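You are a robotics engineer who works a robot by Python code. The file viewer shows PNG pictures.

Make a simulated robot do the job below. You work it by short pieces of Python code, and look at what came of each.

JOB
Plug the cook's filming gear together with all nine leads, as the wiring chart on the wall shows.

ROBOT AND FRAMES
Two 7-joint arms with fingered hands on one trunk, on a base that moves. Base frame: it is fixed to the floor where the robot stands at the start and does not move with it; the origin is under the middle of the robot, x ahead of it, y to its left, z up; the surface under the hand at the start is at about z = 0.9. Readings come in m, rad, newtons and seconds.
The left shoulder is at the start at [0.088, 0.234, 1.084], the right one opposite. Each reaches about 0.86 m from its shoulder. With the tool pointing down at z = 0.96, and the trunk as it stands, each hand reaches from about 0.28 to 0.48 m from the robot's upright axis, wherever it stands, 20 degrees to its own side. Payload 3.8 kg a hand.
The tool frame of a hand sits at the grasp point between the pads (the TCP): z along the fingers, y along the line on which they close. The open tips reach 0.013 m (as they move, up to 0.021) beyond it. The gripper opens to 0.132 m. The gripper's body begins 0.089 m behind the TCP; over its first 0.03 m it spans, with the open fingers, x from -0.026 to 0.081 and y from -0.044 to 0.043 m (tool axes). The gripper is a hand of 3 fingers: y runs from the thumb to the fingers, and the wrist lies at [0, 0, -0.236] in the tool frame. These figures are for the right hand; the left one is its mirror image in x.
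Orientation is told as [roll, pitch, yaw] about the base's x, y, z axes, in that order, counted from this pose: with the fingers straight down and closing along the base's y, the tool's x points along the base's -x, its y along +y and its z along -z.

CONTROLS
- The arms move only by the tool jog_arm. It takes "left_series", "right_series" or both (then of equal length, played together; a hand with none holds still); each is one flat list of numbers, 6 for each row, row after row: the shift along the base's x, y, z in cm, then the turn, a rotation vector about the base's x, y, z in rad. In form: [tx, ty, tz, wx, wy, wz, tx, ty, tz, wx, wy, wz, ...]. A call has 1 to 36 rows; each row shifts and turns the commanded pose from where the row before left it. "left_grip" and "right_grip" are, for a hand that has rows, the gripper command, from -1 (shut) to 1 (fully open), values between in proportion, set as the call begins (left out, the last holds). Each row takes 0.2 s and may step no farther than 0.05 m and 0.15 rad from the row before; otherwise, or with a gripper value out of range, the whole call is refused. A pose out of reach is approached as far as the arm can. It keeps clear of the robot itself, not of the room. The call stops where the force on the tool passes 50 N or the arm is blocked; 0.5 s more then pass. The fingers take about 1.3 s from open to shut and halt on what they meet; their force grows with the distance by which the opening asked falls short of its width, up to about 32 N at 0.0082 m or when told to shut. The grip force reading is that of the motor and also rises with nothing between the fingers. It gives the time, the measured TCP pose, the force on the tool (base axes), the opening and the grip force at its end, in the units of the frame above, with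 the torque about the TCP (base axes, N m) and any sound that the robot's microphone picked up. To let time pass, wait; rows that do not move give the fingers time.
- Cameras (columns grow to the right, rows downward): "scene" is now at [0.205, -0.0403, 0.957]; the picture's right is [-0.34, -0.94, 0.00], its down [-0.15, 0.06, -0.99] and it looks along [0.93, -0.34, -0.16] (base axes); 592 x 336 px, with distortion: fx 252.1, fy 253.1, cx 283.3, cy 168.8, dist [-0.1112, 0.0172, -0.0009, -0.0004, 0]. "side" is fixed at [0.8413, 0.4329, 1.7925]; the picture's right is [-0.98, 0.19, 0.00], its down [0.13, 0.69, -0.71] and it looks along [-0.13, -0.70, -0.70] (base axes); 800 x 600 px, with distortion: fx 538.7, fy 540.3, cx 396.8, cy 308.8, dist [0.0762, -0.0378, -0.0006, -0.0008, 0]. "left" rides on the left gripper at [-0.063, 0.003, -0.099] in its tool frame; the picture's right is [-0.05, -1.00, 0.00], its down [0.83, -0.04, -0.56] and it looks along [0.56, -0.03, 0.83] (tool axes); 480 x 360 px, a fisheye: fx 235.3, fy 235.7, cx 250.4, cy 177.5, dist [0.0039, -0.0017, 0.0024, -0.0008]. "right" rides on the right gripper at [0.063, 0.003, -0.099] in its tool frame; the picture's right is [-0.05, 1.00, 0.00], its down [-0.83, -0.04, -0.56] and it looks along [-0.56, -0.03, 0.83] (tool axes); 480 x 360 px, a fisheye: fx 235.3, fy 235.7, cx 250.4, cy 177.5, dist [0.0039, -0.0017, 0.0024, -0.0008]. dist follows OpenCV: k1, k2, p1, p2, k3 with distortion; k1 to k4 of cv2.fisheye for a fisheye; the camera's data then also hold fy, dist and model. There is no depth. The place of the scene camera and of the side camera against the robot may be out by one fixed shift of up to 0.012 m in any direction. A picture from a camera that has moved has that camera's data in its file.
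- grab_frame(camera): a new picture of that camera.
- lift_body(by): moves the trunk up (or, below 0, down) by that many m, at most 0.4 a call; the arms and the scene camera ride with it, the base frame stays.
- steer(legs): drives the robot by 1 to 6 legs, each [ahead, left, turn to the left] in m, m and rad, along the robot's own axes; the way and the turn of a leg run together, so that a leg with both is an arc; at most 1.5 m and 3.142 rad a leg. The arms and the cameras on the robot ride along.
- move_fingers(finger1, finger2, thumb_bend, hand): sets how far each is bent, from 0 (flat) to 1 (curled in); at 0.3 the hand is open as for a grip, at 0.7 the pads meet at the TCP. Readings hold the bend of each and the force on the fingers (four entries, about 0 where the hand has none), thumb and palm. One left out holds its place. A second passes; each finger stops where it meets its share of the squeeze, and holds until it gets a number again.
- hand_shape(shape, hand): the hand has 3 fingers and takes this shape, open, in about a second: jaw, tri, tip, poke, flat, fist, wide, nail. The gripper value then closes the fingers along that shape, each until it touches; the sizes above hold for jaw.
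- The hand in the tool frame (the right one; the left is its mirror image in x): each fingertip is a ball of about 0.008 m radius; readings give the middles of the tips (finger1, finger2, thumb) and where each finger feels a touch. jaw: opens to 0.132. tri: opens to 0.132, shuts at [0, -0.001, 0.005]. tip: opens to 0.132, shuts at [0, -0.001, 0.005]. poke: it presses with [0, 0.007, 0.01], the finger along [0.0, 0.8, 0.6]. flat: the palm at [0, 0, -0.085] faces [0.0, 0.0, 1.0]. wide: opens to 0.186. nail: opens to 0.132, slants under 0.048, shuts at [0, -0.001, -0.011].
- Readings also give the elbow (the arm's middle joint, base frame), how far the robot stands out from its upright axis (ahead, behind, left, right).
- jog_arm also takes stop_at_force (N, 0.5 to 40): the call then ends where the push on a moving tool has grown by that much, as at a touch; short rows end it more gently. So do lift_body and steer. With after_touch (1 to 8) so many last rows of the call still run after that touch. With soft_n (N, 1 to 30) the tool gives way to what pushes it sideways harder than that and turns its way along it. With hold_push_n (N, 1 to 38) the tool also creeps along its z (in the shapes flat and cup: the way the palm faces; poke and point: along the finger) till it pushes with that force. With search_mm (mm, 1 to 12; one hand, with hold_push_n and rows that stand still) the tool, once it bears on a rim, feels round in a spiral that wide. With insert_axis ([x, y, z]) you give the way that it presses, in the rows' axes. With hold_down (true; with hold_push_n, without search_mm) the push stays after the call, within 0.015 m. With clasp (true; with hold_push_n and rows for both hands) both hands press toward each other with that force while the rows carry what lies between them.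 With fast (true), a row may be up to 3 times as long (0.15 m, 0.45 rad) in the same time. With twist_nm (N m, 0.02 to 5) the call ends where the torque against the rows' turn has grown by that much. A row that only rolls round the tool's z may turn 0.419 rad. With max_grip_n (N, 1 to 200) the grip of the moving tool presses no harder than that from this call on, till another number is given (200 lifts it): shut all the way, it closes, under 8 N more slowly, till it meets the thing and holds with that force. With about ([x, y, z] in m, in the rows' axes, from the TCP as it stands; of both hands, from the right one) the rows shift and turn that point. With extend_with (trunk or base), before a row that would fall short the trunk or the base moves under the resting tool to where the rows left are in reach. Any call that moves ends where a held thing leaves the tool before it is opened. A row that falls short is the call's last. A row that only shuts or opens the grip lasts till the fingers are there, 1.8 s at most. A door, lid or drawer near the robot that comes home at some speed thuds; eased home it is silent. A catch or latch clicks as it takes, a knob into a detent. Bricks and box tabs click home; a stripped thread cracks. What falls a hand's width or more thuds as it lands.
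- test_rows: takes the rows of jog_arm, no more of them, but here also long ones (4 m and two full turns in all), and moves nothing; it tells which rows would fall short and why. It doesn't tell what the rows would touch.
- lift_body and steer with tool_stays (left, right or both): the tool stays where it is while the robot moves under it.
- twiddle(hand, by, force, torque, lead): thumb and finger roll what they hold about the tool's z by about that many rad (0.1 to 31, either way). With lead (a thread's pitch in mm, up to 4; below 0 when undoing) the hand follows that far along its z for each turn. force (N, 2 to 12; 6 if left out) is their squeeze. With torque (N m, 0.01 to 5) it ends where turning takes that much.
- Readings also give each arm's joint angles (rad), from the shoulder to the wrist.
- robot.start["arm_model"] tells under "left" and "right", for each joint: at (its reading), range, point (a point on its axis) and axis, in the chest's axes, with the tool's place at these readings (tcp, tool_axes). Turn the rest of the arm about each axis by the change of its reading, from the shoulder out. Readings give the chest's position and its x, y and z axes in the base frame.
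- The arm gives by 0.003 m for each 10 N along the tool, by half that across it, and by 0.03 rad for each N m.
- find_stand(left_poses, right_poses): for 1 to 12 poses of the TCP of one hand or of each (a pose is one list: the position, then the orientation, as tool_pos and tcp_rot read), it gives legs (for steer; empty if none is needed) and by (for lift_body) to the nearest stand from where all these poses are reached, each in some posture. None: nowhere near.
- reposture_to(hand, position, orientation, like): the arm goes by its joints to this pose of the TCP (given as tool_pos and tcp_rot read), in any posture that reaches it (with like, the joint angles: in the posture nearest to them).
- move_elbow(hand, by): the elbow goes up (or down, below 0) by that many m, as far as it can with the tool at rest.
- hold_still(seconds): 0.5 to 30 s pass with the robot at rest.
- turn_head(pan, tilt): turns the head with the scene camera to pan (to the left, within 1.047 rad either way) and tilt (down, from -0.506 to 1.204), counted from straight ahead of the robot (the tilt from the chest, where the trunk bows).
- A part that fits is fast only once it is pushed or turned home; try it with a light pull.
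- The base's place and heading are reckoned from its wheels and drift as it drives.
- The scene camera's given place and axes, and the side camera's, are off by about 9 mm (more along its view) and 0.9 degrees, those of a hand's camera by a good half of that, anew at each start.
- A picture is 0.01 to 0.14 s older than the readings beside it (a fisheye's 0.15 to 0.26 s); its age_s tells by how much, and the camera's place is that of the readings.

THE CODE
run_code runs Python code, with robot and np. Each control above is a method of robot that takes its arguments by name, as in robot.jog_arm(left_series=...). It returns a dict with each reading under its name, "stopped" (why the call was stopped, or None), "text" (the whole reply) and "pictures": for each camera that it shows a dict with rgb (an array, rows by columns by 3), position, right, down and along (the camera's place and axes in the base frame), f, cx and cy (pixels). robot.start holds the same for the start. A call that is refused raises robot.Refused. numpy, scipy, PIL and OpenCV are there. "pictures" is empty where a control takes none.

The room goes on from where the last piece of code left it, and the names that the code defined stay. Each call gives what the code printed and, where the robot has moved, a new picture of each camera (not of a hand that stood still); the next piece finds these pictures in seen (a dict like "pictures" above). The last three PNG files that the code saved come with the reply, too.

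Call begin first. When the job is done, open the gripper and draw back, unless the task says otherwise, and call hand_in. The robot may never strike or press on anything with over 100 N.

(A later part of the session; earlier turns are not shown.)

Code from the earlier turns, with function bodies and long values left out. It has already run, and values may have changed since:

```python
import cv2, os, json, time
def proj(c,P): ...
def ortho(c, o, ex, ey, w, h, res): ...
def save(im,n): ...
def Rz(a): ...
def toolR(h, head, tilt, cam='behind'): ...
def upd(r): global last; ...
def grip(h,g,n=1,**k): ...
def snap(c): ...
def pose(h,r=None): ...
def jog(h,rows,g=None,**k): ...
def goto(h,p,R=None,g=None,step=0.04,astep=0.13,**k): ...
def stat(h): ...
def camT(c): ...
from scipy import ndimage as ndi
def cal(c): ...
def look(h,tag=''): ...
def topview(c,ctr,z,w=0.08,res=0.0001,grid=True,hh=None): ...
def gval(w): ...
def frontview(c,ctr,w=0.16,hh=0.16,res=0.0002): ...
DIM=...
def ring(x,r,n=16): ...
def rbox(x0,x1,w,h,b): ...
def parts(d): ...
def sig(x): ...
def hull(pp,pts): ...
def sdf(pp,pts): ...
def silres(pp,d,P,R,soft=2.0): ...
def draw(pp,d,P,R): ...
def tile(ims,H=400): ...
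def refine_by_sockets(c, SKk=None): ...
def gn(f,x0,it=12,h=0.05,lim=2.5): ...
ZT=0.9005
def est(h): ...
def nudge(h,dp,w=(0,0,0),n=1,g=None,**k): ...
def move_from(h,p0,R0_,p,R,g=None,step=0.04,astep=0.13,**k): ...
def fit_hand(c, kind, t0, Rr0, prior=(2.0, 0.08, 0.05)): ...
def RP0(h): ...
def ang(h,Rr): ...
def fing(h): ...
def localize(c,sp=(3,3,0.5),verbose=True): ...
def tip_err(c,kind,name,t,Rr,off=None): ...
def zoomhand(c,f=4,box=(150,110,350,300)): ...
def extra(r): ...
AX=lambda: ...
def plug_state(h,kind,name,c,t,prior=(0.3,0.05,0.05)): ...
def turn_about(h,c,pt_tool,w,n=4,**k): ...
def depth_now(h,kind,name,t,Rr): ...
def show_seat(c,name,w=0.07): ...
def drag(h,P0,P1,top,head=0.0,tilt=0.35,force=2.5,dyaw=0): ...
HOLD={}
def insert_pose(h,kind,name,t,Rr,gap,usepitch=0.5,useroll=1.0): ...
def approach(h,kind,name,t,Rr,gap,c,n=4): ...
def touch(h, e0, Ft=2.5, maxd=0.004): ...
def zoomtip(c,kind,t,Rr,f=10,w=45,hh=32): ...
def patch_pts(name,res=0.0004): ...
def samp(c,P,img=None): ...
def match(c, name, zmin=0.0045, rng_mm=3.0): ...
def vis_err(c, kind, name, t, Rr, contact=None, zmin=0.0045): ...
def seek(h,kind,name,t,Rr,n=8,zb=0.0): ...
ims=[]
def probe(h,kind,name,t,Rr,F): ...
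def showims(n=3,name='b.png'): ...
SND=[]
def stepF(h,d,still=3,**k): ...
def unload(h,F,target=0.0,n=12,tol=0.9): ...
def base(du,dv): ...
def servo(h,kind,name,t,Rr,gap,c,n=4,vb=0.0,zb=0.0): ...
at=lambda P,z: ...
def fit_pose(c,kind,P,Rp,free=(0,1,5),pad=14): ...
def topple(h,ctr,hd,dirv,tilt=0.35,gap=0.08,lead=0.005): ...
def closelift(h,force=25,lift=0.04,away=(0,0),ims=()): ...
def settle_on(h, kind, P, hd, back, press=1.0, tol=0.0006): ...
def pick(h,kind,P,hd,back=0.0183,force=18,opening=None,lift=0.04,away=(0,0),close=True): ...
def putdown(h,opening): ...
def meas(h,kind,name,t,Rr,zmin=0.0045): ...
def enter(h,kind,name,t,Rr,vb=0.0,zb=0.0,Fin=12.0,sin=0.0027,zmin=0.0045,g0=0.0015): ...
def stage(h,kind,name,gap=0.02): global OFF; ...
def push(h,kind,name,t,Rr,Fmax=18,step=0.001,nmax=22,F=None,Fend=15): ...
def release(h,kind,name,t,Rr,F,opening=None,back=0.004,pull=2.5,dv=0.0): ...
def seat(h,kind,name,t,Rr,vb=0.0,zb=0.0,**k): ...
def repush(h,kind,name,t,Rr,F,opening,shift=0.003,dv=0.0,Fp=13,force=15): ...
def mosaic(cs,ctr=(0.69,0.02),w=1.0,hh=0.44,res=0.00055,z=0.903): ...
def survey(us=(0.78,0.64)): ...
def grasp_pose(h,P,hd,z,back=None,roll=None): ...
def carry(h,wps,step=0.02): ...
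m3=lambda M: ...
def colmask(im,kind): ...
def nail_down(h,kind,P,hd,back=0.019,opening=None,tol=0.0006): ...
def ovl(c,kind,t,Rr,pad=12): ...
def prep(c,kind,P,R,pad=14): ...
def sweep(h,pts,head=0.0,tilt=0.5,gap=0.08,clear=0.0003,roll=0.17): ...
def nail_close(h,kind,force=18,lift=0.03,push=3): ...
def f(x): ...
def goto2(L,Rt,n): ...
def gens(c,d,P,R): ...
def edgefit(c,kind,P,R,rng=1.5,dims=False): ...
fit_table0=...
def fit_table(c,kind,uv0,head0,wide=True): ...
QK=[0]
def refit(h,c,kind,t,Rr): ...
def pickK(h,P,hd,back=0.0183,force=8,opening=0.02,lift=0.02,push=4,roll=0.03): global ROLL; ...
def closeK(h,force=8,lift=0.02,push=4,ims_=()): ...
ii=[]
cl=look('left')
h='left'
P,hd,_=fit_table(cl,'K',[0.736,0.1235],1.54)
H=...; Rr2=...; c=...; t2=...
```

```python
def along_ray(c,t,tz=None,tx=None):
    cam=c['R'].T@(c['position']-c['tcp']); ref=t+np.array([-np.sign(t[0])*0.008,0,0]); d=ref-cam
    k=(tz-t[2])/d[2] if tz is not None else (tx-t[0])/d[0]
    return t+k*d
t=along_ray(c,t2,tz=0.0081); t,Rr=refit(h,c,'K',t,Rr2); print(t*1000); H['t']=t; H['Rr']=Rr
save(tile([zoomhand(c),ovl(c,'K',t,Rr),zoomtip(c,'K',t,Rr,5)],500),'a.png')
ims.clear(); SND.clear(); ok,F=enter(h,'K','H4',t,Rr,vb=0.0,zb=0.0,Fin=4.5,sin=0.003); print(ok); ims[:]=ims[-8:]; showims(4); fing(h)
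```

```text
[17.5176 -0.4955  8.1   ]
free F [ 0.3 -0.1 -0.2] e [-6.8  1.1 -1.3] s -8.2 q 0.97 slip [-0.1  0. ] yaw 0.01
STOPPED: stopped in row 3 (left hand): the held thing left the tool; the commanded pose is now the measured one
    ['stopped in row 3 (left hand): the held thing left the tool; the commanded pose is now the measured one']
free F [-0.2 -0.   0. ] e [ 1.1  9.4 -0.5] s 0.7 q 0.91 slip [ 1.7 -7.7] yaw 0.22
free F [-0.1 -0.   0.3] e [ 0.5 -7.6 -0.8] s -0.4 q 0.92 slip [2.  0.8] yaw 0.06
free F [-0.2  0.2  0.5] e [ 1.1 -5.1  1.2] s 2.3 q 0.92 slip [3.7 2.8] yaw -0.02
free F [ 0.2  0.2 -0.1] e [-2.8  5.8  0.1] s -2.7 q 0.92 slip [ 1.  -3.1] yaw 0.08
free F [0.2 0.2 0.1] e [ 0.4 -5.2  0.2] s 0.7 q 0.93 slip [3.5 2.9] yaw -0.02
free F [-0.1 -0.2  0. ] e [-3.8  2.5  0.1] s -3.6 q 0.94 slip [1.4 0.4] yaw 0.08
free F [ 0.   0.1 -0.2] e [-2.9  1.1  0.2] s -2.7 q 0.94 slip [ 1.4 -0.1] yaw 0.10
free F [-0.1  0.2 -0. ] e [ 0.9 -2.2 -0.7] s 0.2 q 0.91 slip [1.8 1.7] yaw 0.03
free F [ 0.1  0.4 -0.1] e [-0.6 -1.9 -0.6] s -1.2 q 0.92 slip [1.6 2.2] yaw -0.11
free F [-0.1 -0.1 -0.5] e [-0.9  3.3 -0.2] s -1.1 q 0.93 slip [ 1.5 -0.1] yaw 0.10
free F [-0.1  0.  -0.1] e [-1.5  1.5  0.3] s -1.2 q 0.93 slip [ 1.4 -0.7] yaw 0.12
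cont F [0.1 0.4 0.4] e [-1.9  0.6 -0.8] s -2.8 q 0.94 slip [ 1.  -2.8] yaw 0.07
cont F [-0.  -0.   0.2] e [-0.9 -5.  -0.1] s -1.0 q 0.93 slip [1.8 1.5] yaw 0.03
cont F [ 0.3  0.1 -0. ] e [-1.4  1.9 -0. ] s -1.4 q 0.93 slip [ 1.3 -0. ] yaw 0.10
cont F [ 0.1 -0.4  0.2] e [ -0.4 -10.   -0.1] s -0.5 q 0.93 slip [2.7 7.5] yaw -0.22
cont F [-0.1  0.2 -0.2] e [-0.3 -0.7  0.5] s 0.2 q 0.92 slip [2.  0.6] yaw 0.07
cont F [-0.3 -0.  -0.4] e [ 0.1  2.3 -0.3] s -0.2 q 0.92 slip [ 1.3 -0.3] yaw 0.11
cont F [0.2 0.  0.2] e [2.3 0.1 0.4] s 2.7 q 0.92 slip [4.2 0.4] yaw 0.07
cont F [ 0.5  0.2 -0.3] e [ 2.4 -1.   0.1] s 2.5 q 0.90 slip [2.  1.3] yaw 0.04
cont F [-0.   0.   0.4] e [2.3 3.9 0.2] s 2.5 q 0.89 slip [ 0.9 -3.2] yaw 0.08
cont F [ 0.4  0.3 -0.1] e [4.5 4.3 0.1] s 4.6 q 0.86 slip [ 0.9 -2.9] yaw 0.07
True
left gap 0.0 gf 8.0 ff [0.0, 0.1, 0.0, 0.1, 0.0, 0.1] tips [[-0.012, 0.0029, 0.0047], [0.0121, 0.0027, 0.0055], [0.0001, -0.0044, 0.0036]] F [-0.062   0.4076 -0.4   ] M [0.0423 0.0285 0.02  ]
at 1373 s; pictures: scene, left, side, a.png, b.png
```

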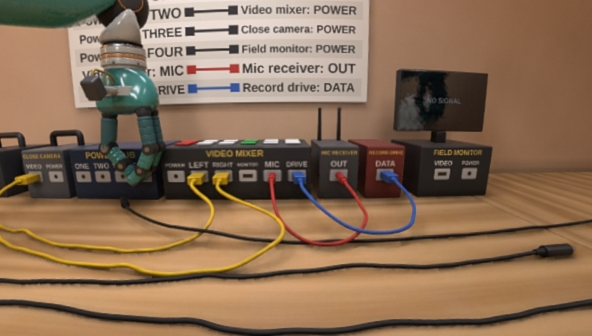

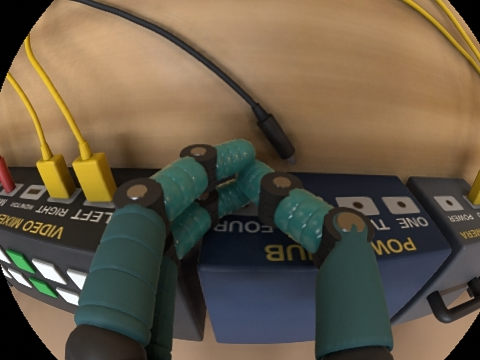

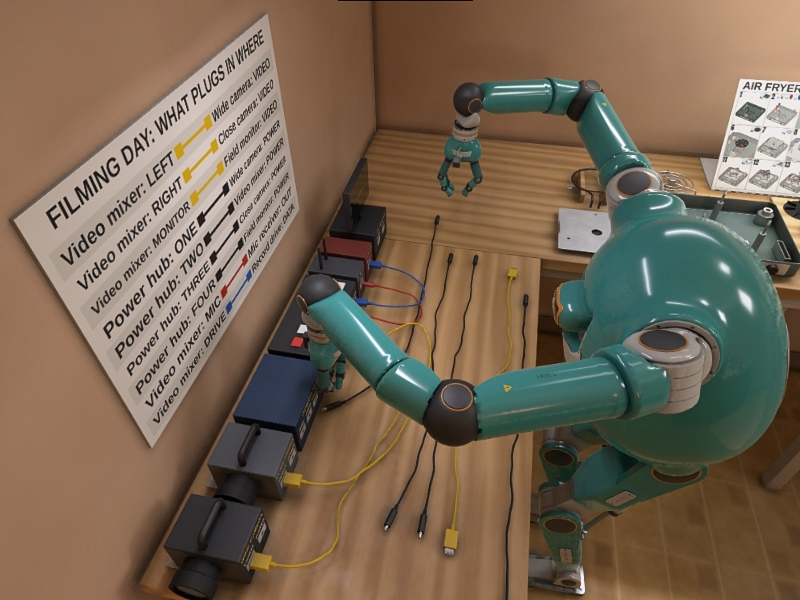

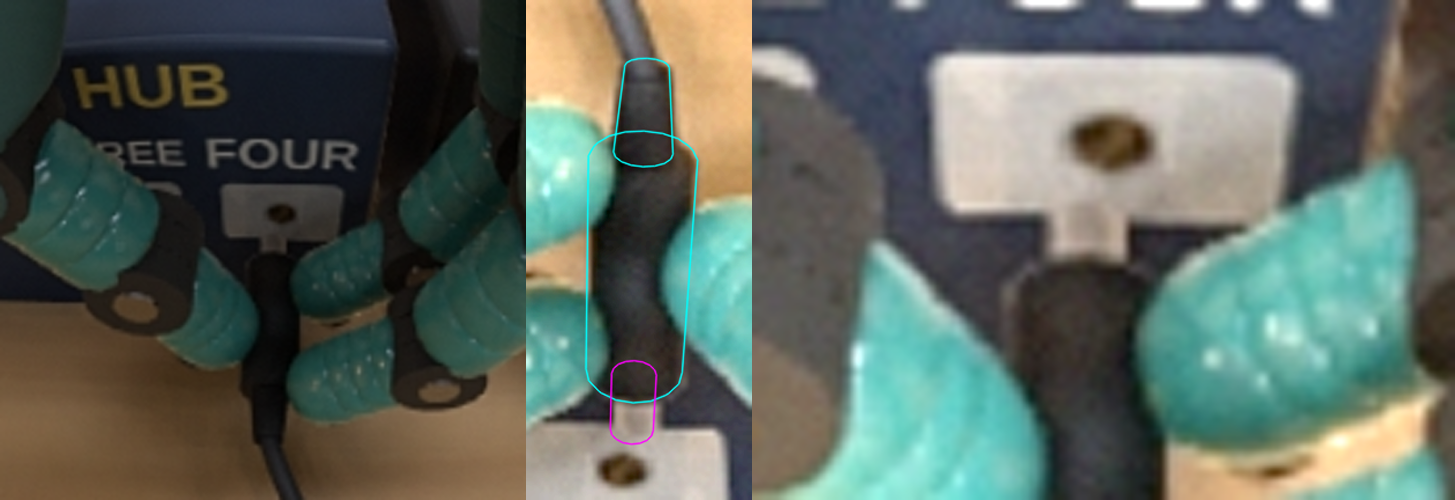

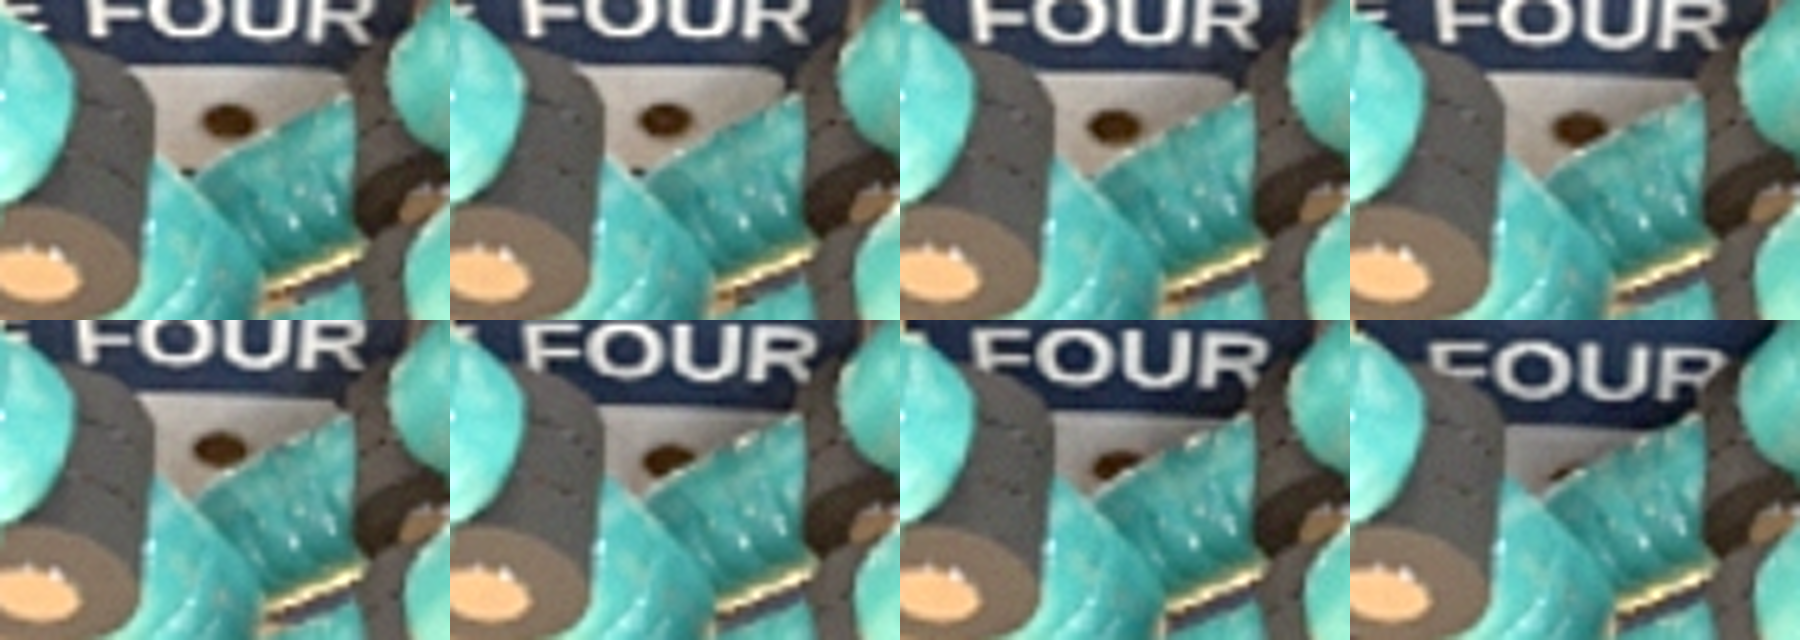

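```python
class Lost(Exception): pass
if 'jog0' not in globals(): jog0=jog
def jog(h,rows,g=None,**k):
    r=jog0(h,rows,g,**k)
    if r['stopped'] and 'left the tool' in r['stopped']: raise Lost(r['stopped'])
    return r
h='left'; nudge(h,[-0.03,0,0.03],n=3); goto(h,[0.80,0.14,0.99],toolR(h,0,0),g=0.0,max_grip_n=18)
upd(robot.hand_shape(shape='nail',hand=h)); grip(h,gval(0.04)); goto(h,[0.83,0.14,0.96],step=0.02); cl=look(h)
save(topview(cl,[0.83,0.13],ZT+0.006,w=0.16,res=0.0002,hh=0.14),'b.png')
```

```text
at 1382 s; pictures: scene, left, side, b.png
```

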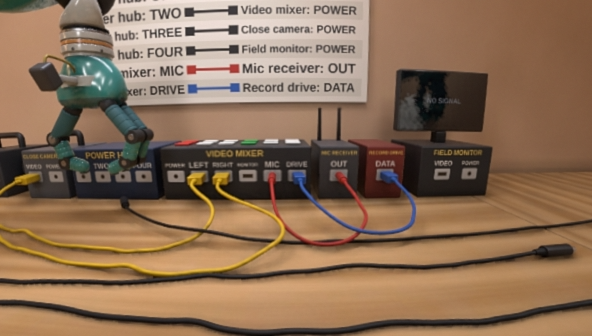

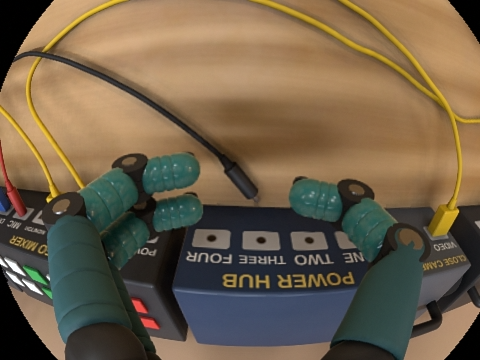

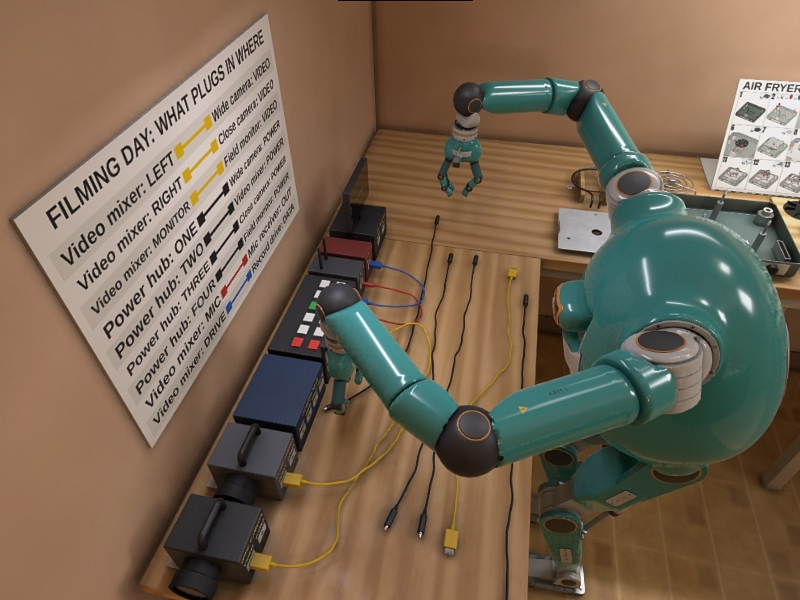

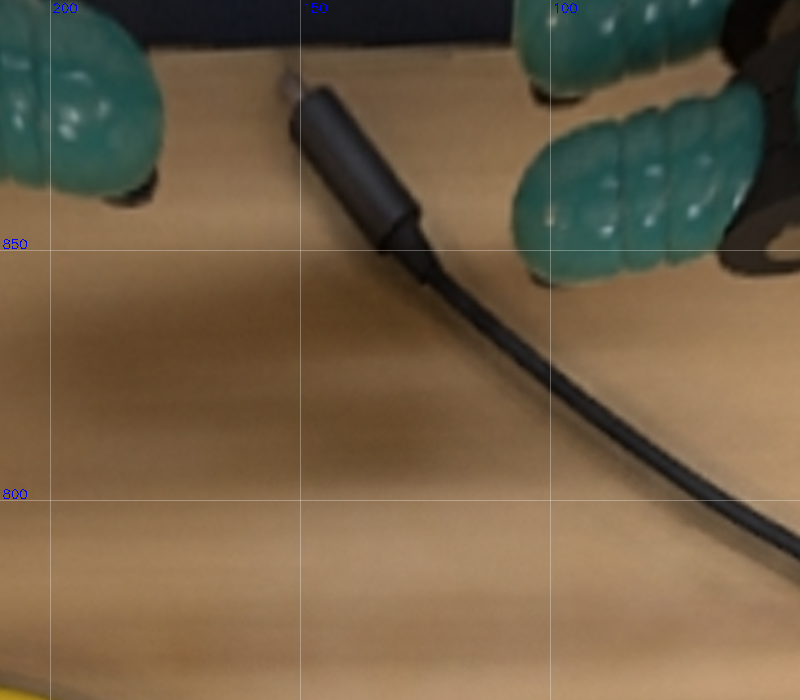

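```python
P,hd,im=fit_table(cl,'K',[0.877,0.148],0.64,False); print(P,hd)
R=toolR(h,0.01,0); goto(h,[0.852,0.131,0.925],R,g=gval(0.037),step=0.015); c=look(h)
move_from(h,c['tcp'],c['R'],np.array([0.861,0.131,0.908]),R,step=0.004,stop_at_force=3); c=look(h); print(c['tcp'])
r=nudge(h,[0,0,-0.013],n=10,stop_at_force=2.0); c=look(h); print(c['tcp']); fing(h)
save(tile([zoomhand(c),im],600),'a.png')
```

```text
[0.8775 0.1481 0.9064] 0.6423070843881333
[0.8591 0.1309 0.9067]
STOPPED: stopped in row 10 (left hand): the force on the tool changed by as much as was asked; the commanded pose now lies on the row's line, as far along as the tool got
[0.8588 0.1307 0.8974]
left gap 0.0375 gf 0.0 ff [0.1, 0.0, 0.0, 0.1, 0.1, 0.0] tips [[-0.0116, 0.0269, -0.011], [0.0118, 0.0275, -0.0113], [-0.0001, -0.0286, -0.0113]] F [-0.1225 -0.4848  0.9   ] M [ 0.0077 -0.0185 -0.01  ]
at 1389 s; pictures: scene, left, side, a.png
```

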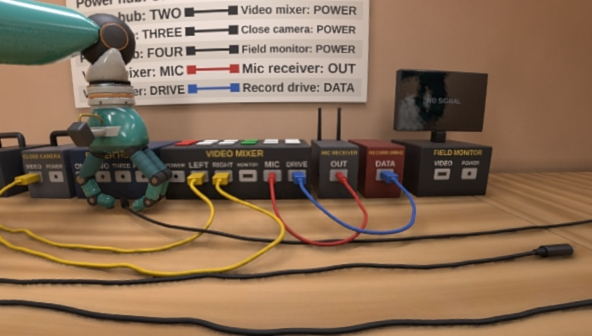

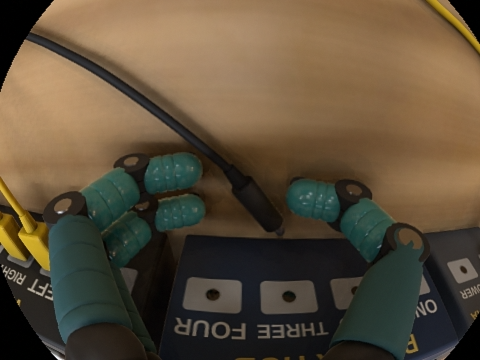

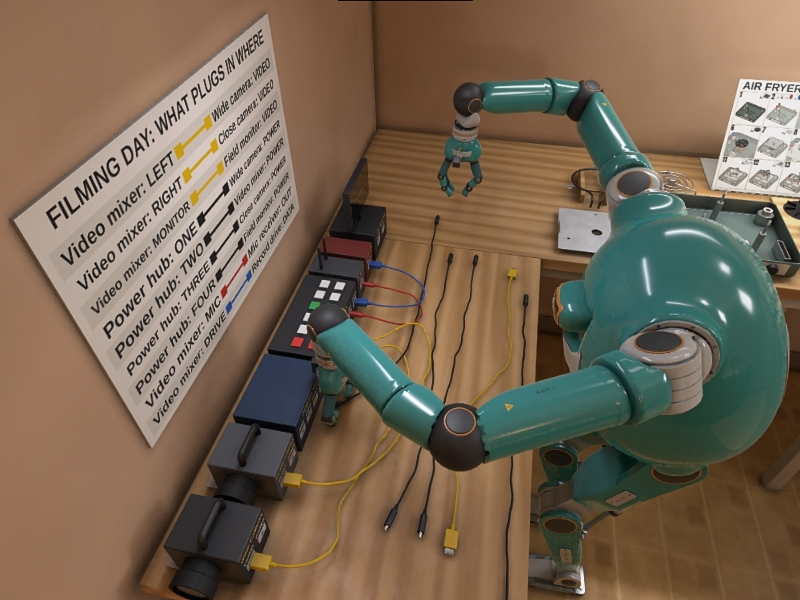

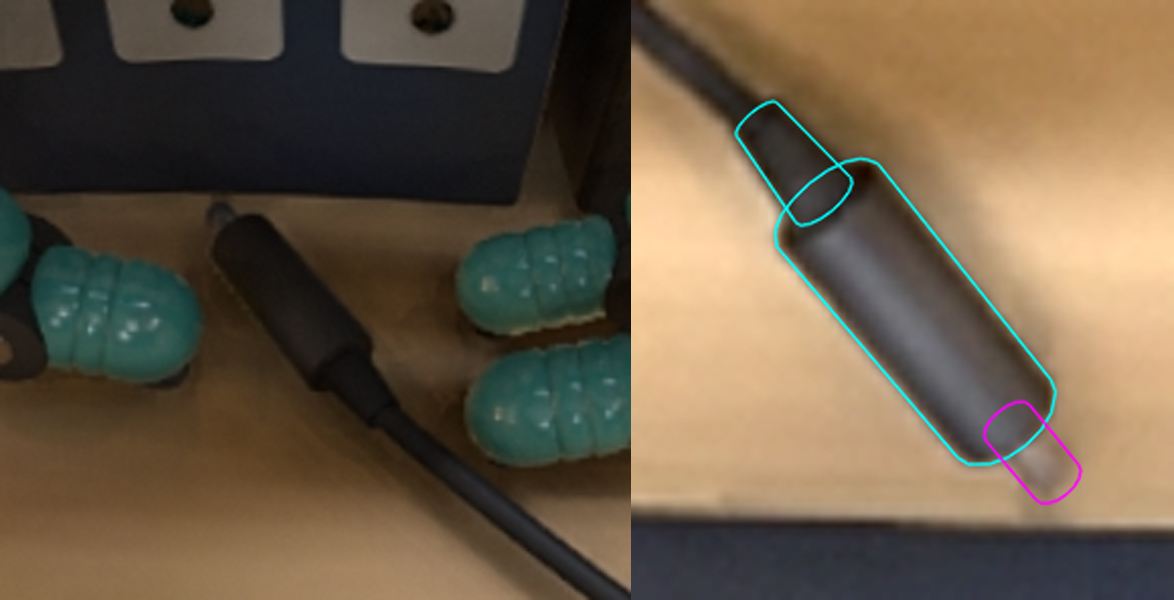

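```python
nudge(h,[0.003,0.003,0.0008]); grip(h,gval(0.024),n=2); grip(h,gval(0.0125),n=2); fing(h); c=look(h); print(c['tcp'])
P,hd,im=fit_table(c,'K',[c['tcp'][0]+0.018,c['tcp'][1]+0.003],0.2,True); print(P,hd,c['R'].T@(P-c['tcp']))
save(tile([zoomhand(c),im],600),'a.png')
```

```text
left gap 0.0095 gf 3.0 ff [1.3, 0.9, 0.0, 0.1, 1.6, 0.0] tips [[-0.0121, 0.0125, -0.0129], [0.013, 0.0116, -0.0122], [-0.0001, -0.0126, -0.013]] F [-0.1225 -0.4848  0.7   ] M [ 0.0039 -0.0092  0.01  ]
[0.8601 0.1346 0.8981]
weak edge fit 0.20
[0.8724 0.1346 0.9064] 0.1976997946835908 [ 0.0123  0.0001 -0.0083]
at 1393 s; pictures: scene, left, side, a.png
```

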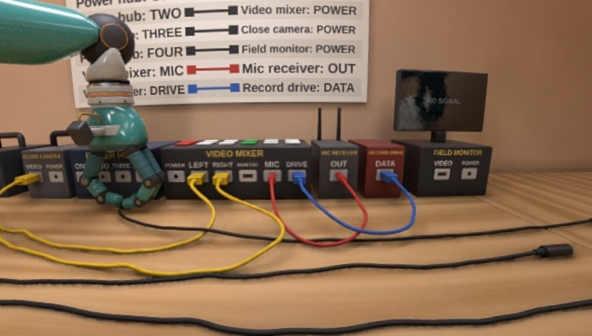

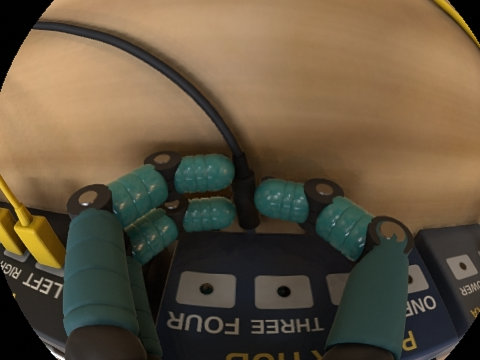

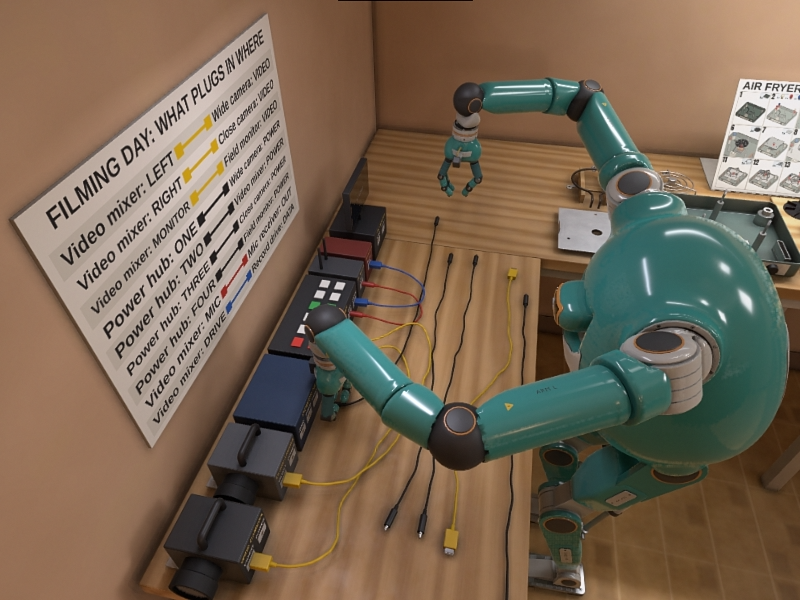

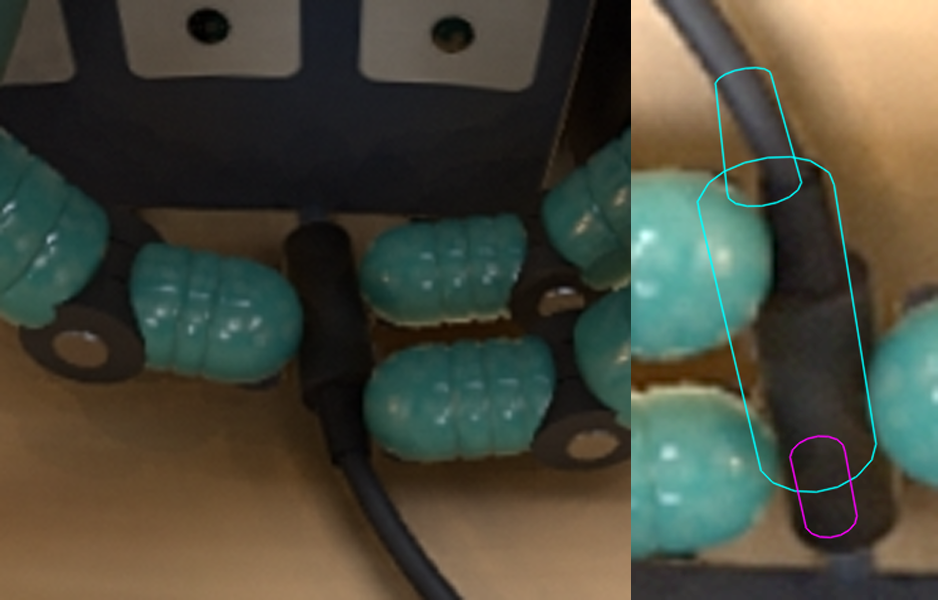

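```python
def edgewide(c,kind,P,hd,da=7,dl=5,dy=0.25):
    d=DIM[kind]; R=Rz(hd); X,N,T,Wg=gens(c,d,P,R)
    img=cv2.GaussianBlur(c['rgb'].astype(np.float32),(0,0),0.9); L_=img@np.array([0.45,0.4,0.15],np.float32); f_=img+2
    teal=cv2.dilate(((f_[...,1]/f_[...,0]>1.2)&(f_[...,2]/f_[...,1]<1.1)).astype(np.uint8),np.ones((3,3))).astype(np.float32)
    A,B,Y=np.meshgrid(np.arange(-da,da+.1,1.0),np.arange(-dl,dl+.1,0.7),np.arange(-dy,dy+.001,0.05),indexing='ij'); A,B,Y=A.ravel()*1e-3,B.ravel()*1e-3,Y.ravel()
    def pts(Q):
        q=Q+[0.02,0,0]; x=np.cos(Y)[:,None]*q[:,0]-np.sin(Y)[:,None]*q[:,1]-0.02+A[:,None]; y=np.sin(Y)[:,None]*q[:,0]+np.cos(Y)[:,None]*q[:,1]+B[:,None]
        return proj(c,np.stack([x,y,np.broadcast_to(q[:,2],x.shape)],-1).reshape(-1,3)@R.T+P)
    o,i=pts(X+N*0.0009),pts(X-N*0.0009); g=lambda im,z:ndi.map_coordinates(im,z.T[::-1],order=1,mode='nearest').reshape(len(A),-1)
    Io,Ii=g(L_,o),g(L_,i); w=Wg*(1-g(teal,o))*(1-g(teal,i)); s=(w*np.tanh((Io-Ii)/(0.5*Io+12))).sum(1)/(w.sum(1)+15)
    k=s.argmax(); h2=hd+Y[k]; return P+R@[A[k],B[k],0]+0.02*(Rz(h2)-R)[:,0],h2
def fit_table(c,kind,uv0,head0,wide=True):
    if kind!='K': return fit_table0(c,kind,uv0,head0,wide)
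    P=np.array([uv0[0],uv0[1],ZT+DIM[kind]['H']/2]); hd=head0
    P,hd=edgewide(c,kind,P,hd) if wide else edgewide(c,kind,P,hd,3,3,0.1)
    P,R,q,x=edgefit(c,kind,P,Rz(hd),rng=1.0); hd=hd+x[2]*0.05
    if q<0.35: print('weak edge fit %.2f'%q)
    return P,hd,ovl(c,kind,c['R'].T@(P-c['tcp']),c['R'].T@R)
grip(h,-1,n=2,max_grip_n=8); nudge(h,[-0.004,0,0.003]); goto(h,[0.815,0.155,0.902],toolR(h,0.35,0),step=0.012); fing(h)
nudge(h,[0,0,-0.006],n=5,stop_at_force=2); grip(h,gval(0.022),n=2); nudge(h,[0,0,0.035],n=3); c=look(h)
P,hd,im=fit_table(c,'K',[0.835,0.162],0.55,True); print(P,hd)
save(tile([topview(c,[0.82,0.15],ZT+0.006,w=0.14,res=0.0002),im],600),'a.png')
```

```text
left gap 0.0076 gf 8.2 ff [3.4, 2.3, 0.1, 0.0, 5.1, 0.0] tips [[-0.0121, 0.0117, -0.0101], [0.012, 0.0101, -0.0107], [-0.0006, -0.0116, -0.0131]] F [-0.2836 -0.8773 -0.8   ] M [ 0.0369  0.0154 -0.03  ]
STOPPED: stopped in row 5 (left hand): the force on the tool changed by as much as was asked; the commanded pose now lies on the row's line, as far along as the tool got
[0.8302 0.1688 0.9064] 0.6520700932180274
at 1400 s; pictures: scene, left, side, a.png
```

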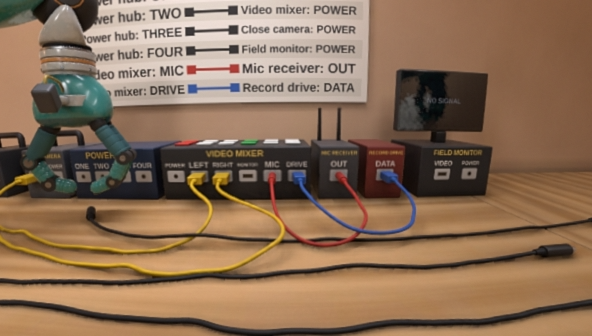

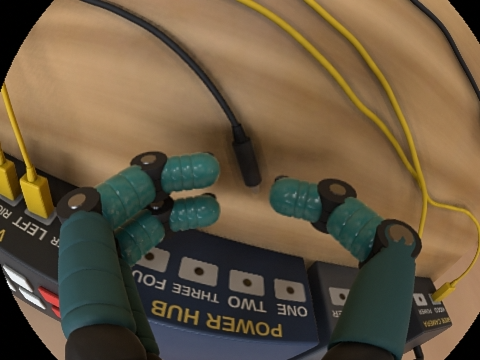

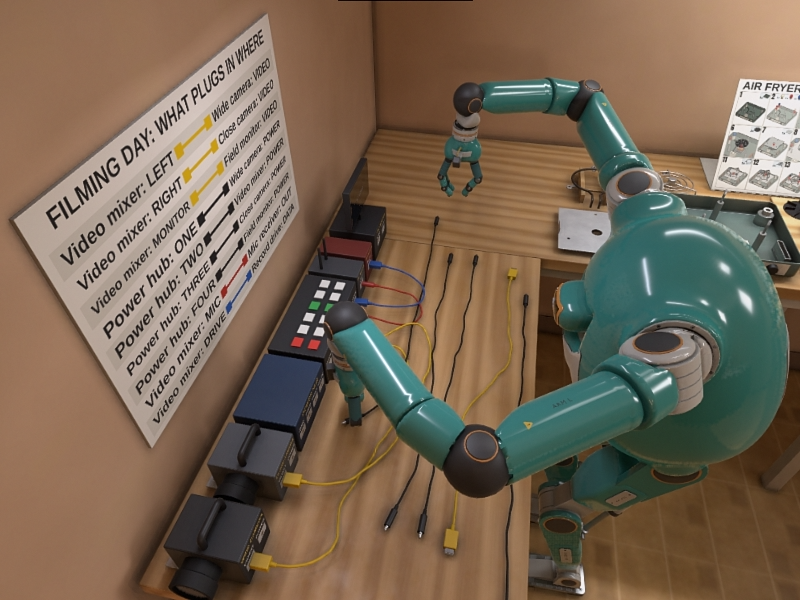

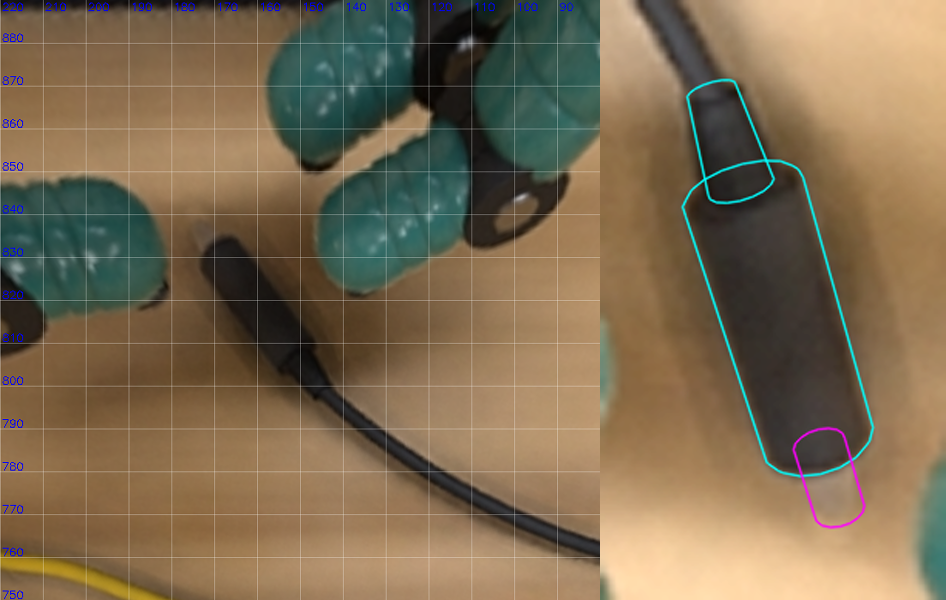

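```python
goto('left',[0.78,0.20,1.0])
sc=camT(snap('scene')); print(sc['position'])
upd(robot.hand_shape(shape='nail',hand='right')); 
goto('right',[0.70,-0.30,1.03],toolR('right',0,0),g=gval(0.008))
goto('right',[0.64,sc['position'][1],1.0]); goto('right',[0.63,sc['position'][1],sc['position'][2]-0.02],step=0.02); fing('right')
sc=camT(snap('scene')); p,R=pose('right'); print(p,sc['position'])
def prof(sc,p,du):
    w,hh,res=0.18,0.11,0.0002
    im=ortho(sc,[p[0]+du,p[1]+w/2,p[2]+0.09],[0,-1,0],[0,0,-1],w,hh,res).copy()
    for y in range(-80,81,10):
        i=int((w/2-y*1e-3)/res); ov=im.copy(); cv2.line(ov,(i,0),(i,im.shape[0]),(255,255,255),1); im=cv2.addWeighted(im,.7,ov,.3,0); cv2.putText(im,str(y),(i+2,12),0,0.42,(0,0,255),1)
    for z in range(-10,90,10):
        j=int((0.09-z*1e-3)/res); ov=im.copy(); cv2.line(ov,(0,j),(im.shape[1],j),(255,255,255),1); im=cv2.addWeighted(im,.7,ov,.3,0); cv2.putText(im,str(z),(2,j-2),0,0.42,(0,0,255),1)
    return im
save(tile([prof(sc,p,-0.012),prof(sc,p,0)],550),'a.png')
```

```text
[ 0.4951 -0.1029  1.0385]
right gap 0.008 gf 0.1 ff [0.0, 0.1, 0.1, 0.1, 0.1, 0.0] tips [[0.0117, 0.0123, -0.0119], [-0.0117, 0.0123, -0.0097], [-0.0002, -0.0133, -0.0117]] F [ 0.4545 -0.5687  0.3   ] M [0.0315 0.0023 0.03  ]
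[ 0.6291 -0.1039  1.0198] [ 0.4951 -0.1029  1.0378]
at 1407 s; pictures: scene, right, left, side, a.png
```

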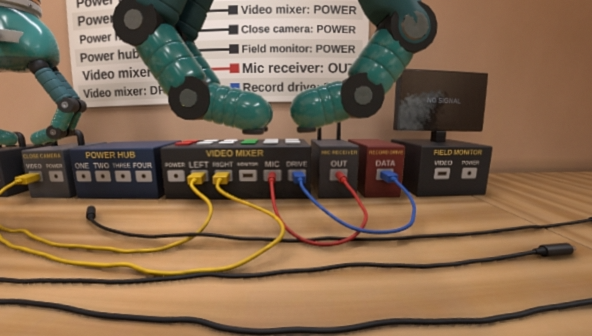

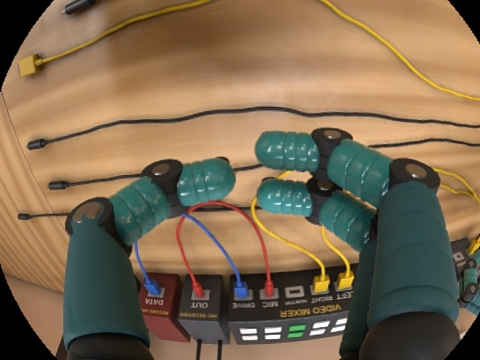

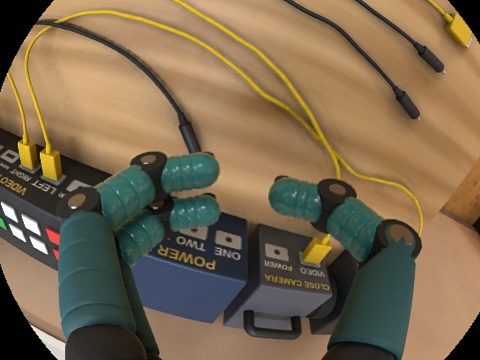

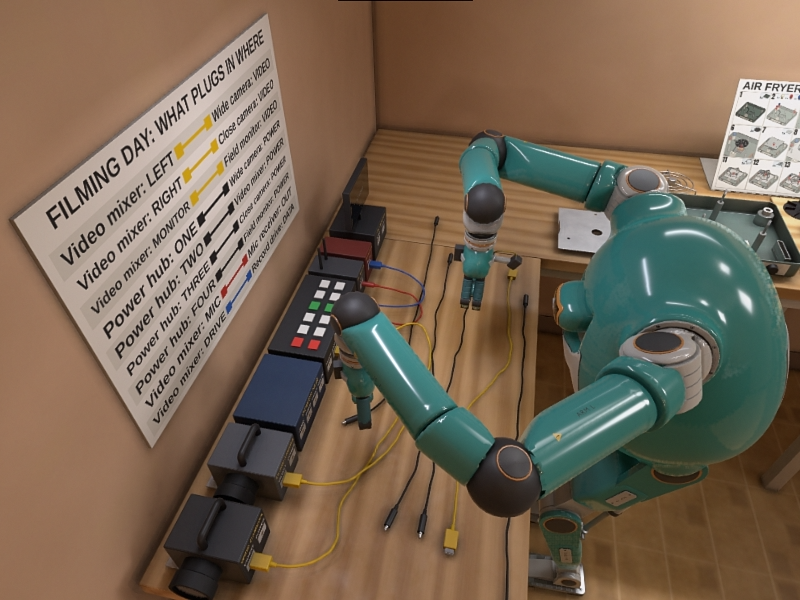

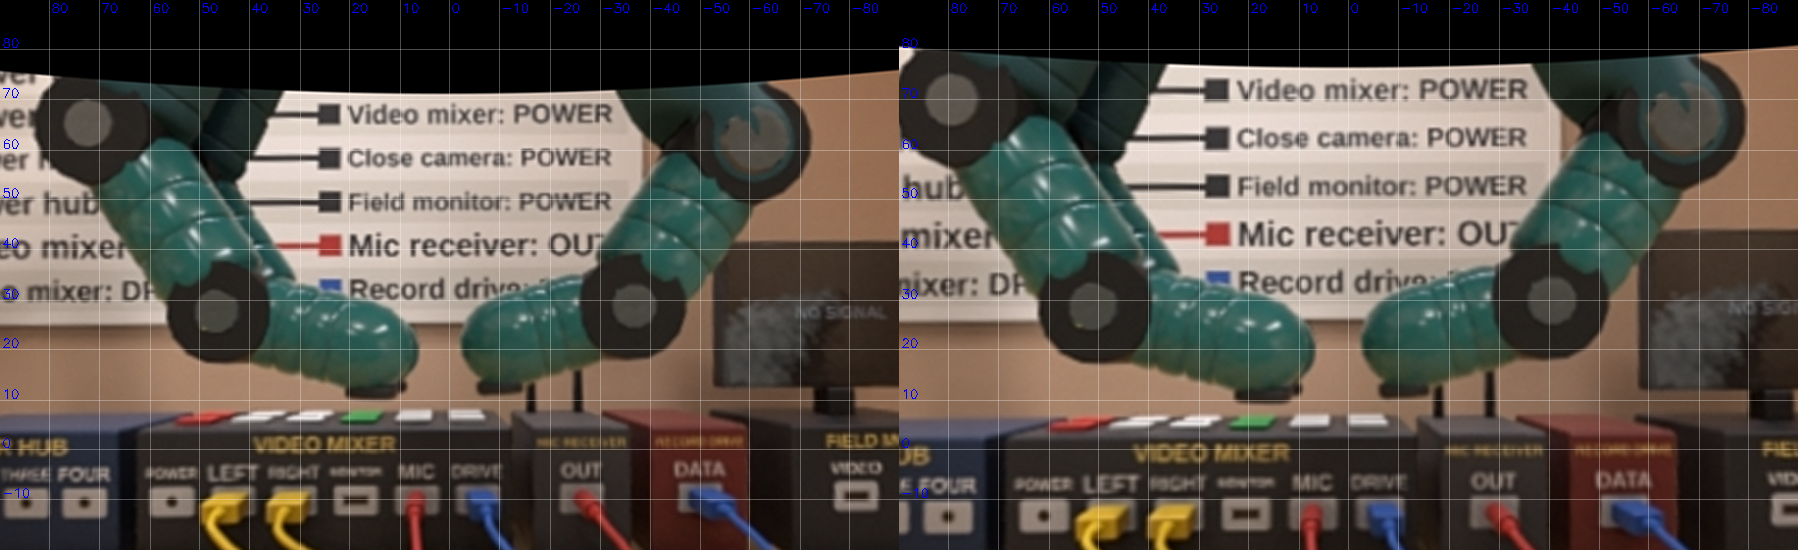

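```python
h='right'
goto(h,[0.70,-0.25,1.03],g=gval(0.03)); goto(h,[0.76,-0.47,1.0],toolR(h,-1.57,0)); c=look(h)
save(topview(c,[0.76,-0.47],ZT+0.006,w=0.2,res=0.0003,hh=0.14),'a.png')
```

```text
at 1412 s; pictures: scene, right, side, a.png
```

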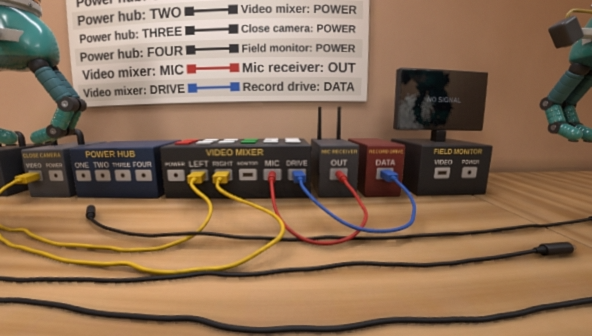

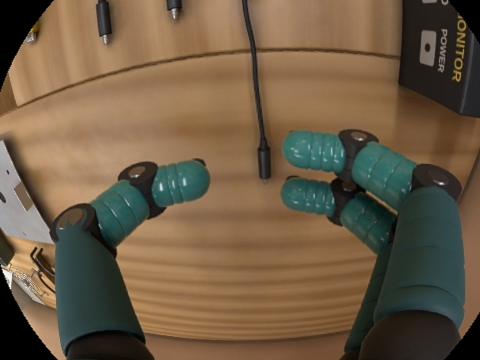

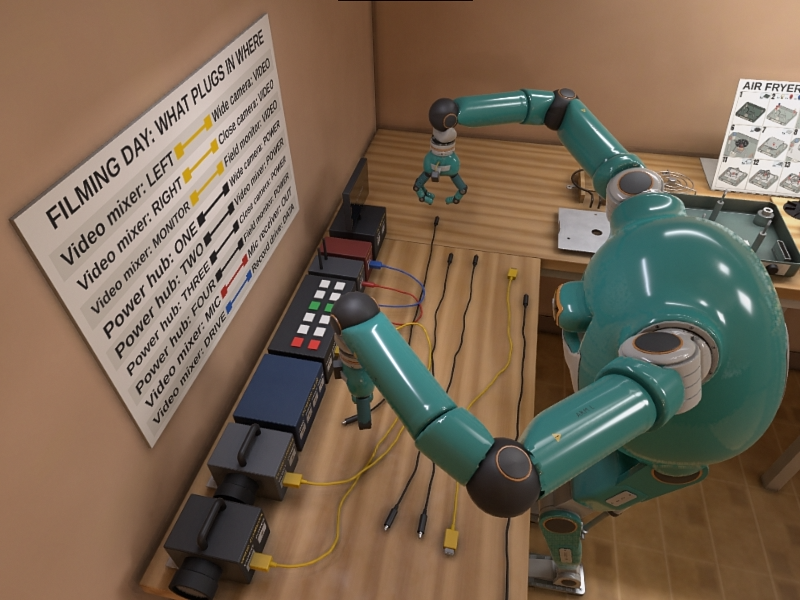

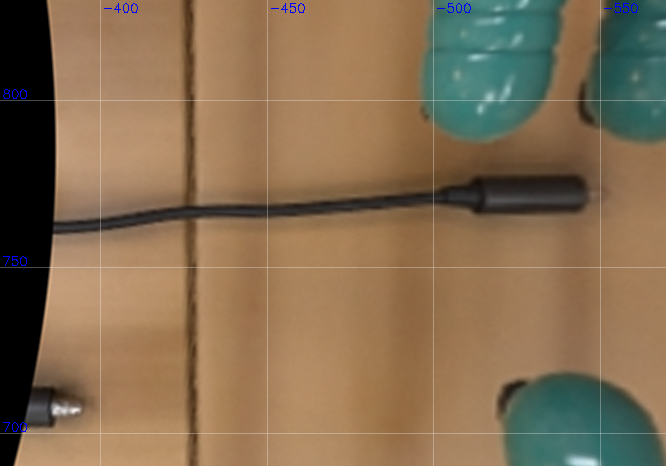

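```python
def nail_closeK(h,P,force=18,lift=0.03,push=3):
    H=HOLD[h]; ser=h+'_series'
    r=upd(robot.jog_arm(**{ser:[0]*18},hold_push_n=push))
    r=upd(robot.jog_arm(**{ser:[0]*24,h+'_grip':-1},max_grip_n=5,hold_push_n=push)); c=look(h); print('z closed %.4f'%c['tcp'][2]); fing(h)
    t0=c['R'].T@(P-c['tcp'])
    grip(h,-1,n=2,max_grip_n=force); nudge(h,[0,0,lift],n=4); fing(h)
    c=look(h); t=np.array([t0[0],0,-0.008]); Rr=RP0(h)
    Pw,hw=edgewide2(c,t,Rr); t,Rr=refit(h,c,'K',Pw,hw); tt=along_ray(c,t,tx=t0[0])
    print('t0',np.round(t0*1000,1),'fit@-8',np.round(t*1000,1),'tz from tx %.1f'%(tt[2]*1000),'yaw %.3f'%ang(h,Rr)[2],'q %.2f'%QK[0])
    t=along_ray(c,t,tz=float(np.clip(0.5*(tt[2]-0.008),-0.0095,-0.0065))); t,Rr=refit(h,c,'K',t,Rr); print('inhand',t*1000); H['t']=t; H['Rr']=Rr
    save(tile([zoomhand(c),ovl(c,'K',t,Rr)],600),'a.png'); return c
def edgewide2(c,t,Rr):
    P,R,q,x=edgefit(c,'K',c['tcp']+c['R']@t,c['R']@Rr,rng=3.5); return c['R'].T@(P-c['tcp']),c['R'].T@R
P,hd,_=fit_table(c,'K',[0.772,-0.543],-1.55); print(P,hd); ROLL=0
c,P,hd=nail_down(h,'K',P,hd,back=0.019)
c=nail_closeK(h,P)
```

```text
[ 0.7719 -0.5427  0.9064] -1.5584085667117613
err [1.2 0.3] z 0.9087 Fz 0.3
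err [-0.9  0.3] z 0.9085 Fz 0.0
err [-0.8  0.4] z 0.9084 Fz -0.6
z 0.8974 t0 [-19.2005   0.1027  -9.0271] Fz 0.6
right gap 0.0215 gf 0.1 ff [0.3, 0.6, 0.0, 0.0, 0.0, 0.1] tips [[0.0118, 0.0186, -0.0115], [-0.0119, 0.0194, -0.012], [0.0001, -0.0204, -0.0117]] F [-0.0537 -0.1308  0.6   ] M [-0.0107 -0.0262  0.    ]
z closed 0.8958
right gap 0.0088 gf 5.8 ff [2.9, 2.4, 0.0, 0.1, 3.9, 0.0] tips [[0.0109, 0.0112, -0.0106], [-0.0119, 0.0109, -0.0113], [-0.0005, -0.0136, -0.0131]] F [-0.2382 -0.208   1.5   ] M [-0.0131  0.0054 -0.04  ]
right gap 0.0061 gf 12.4 ff [5.3, 4.4, 0.1, 0.1, 9.7, 0.0] tips [[0.0116, 0.0101, -0.0115], [-0.0115, 0.0103, -0.0113], [-0.0001, -0.0125, -0.0124]] F [-0.099  -0.8001 -0.2   ] M [-0.0069 -0.0354  0.03  ]
t0 [-20.4   0.3 -10.7] fit@-8 [-20.8  -1.4  -8. ] tz from tx -8.5 yaw -0.010 q 0.61
inhand [-20.5563  -1.4172  -8.2297]
at 1428 s; pictures: scene, right, side, a.png
```

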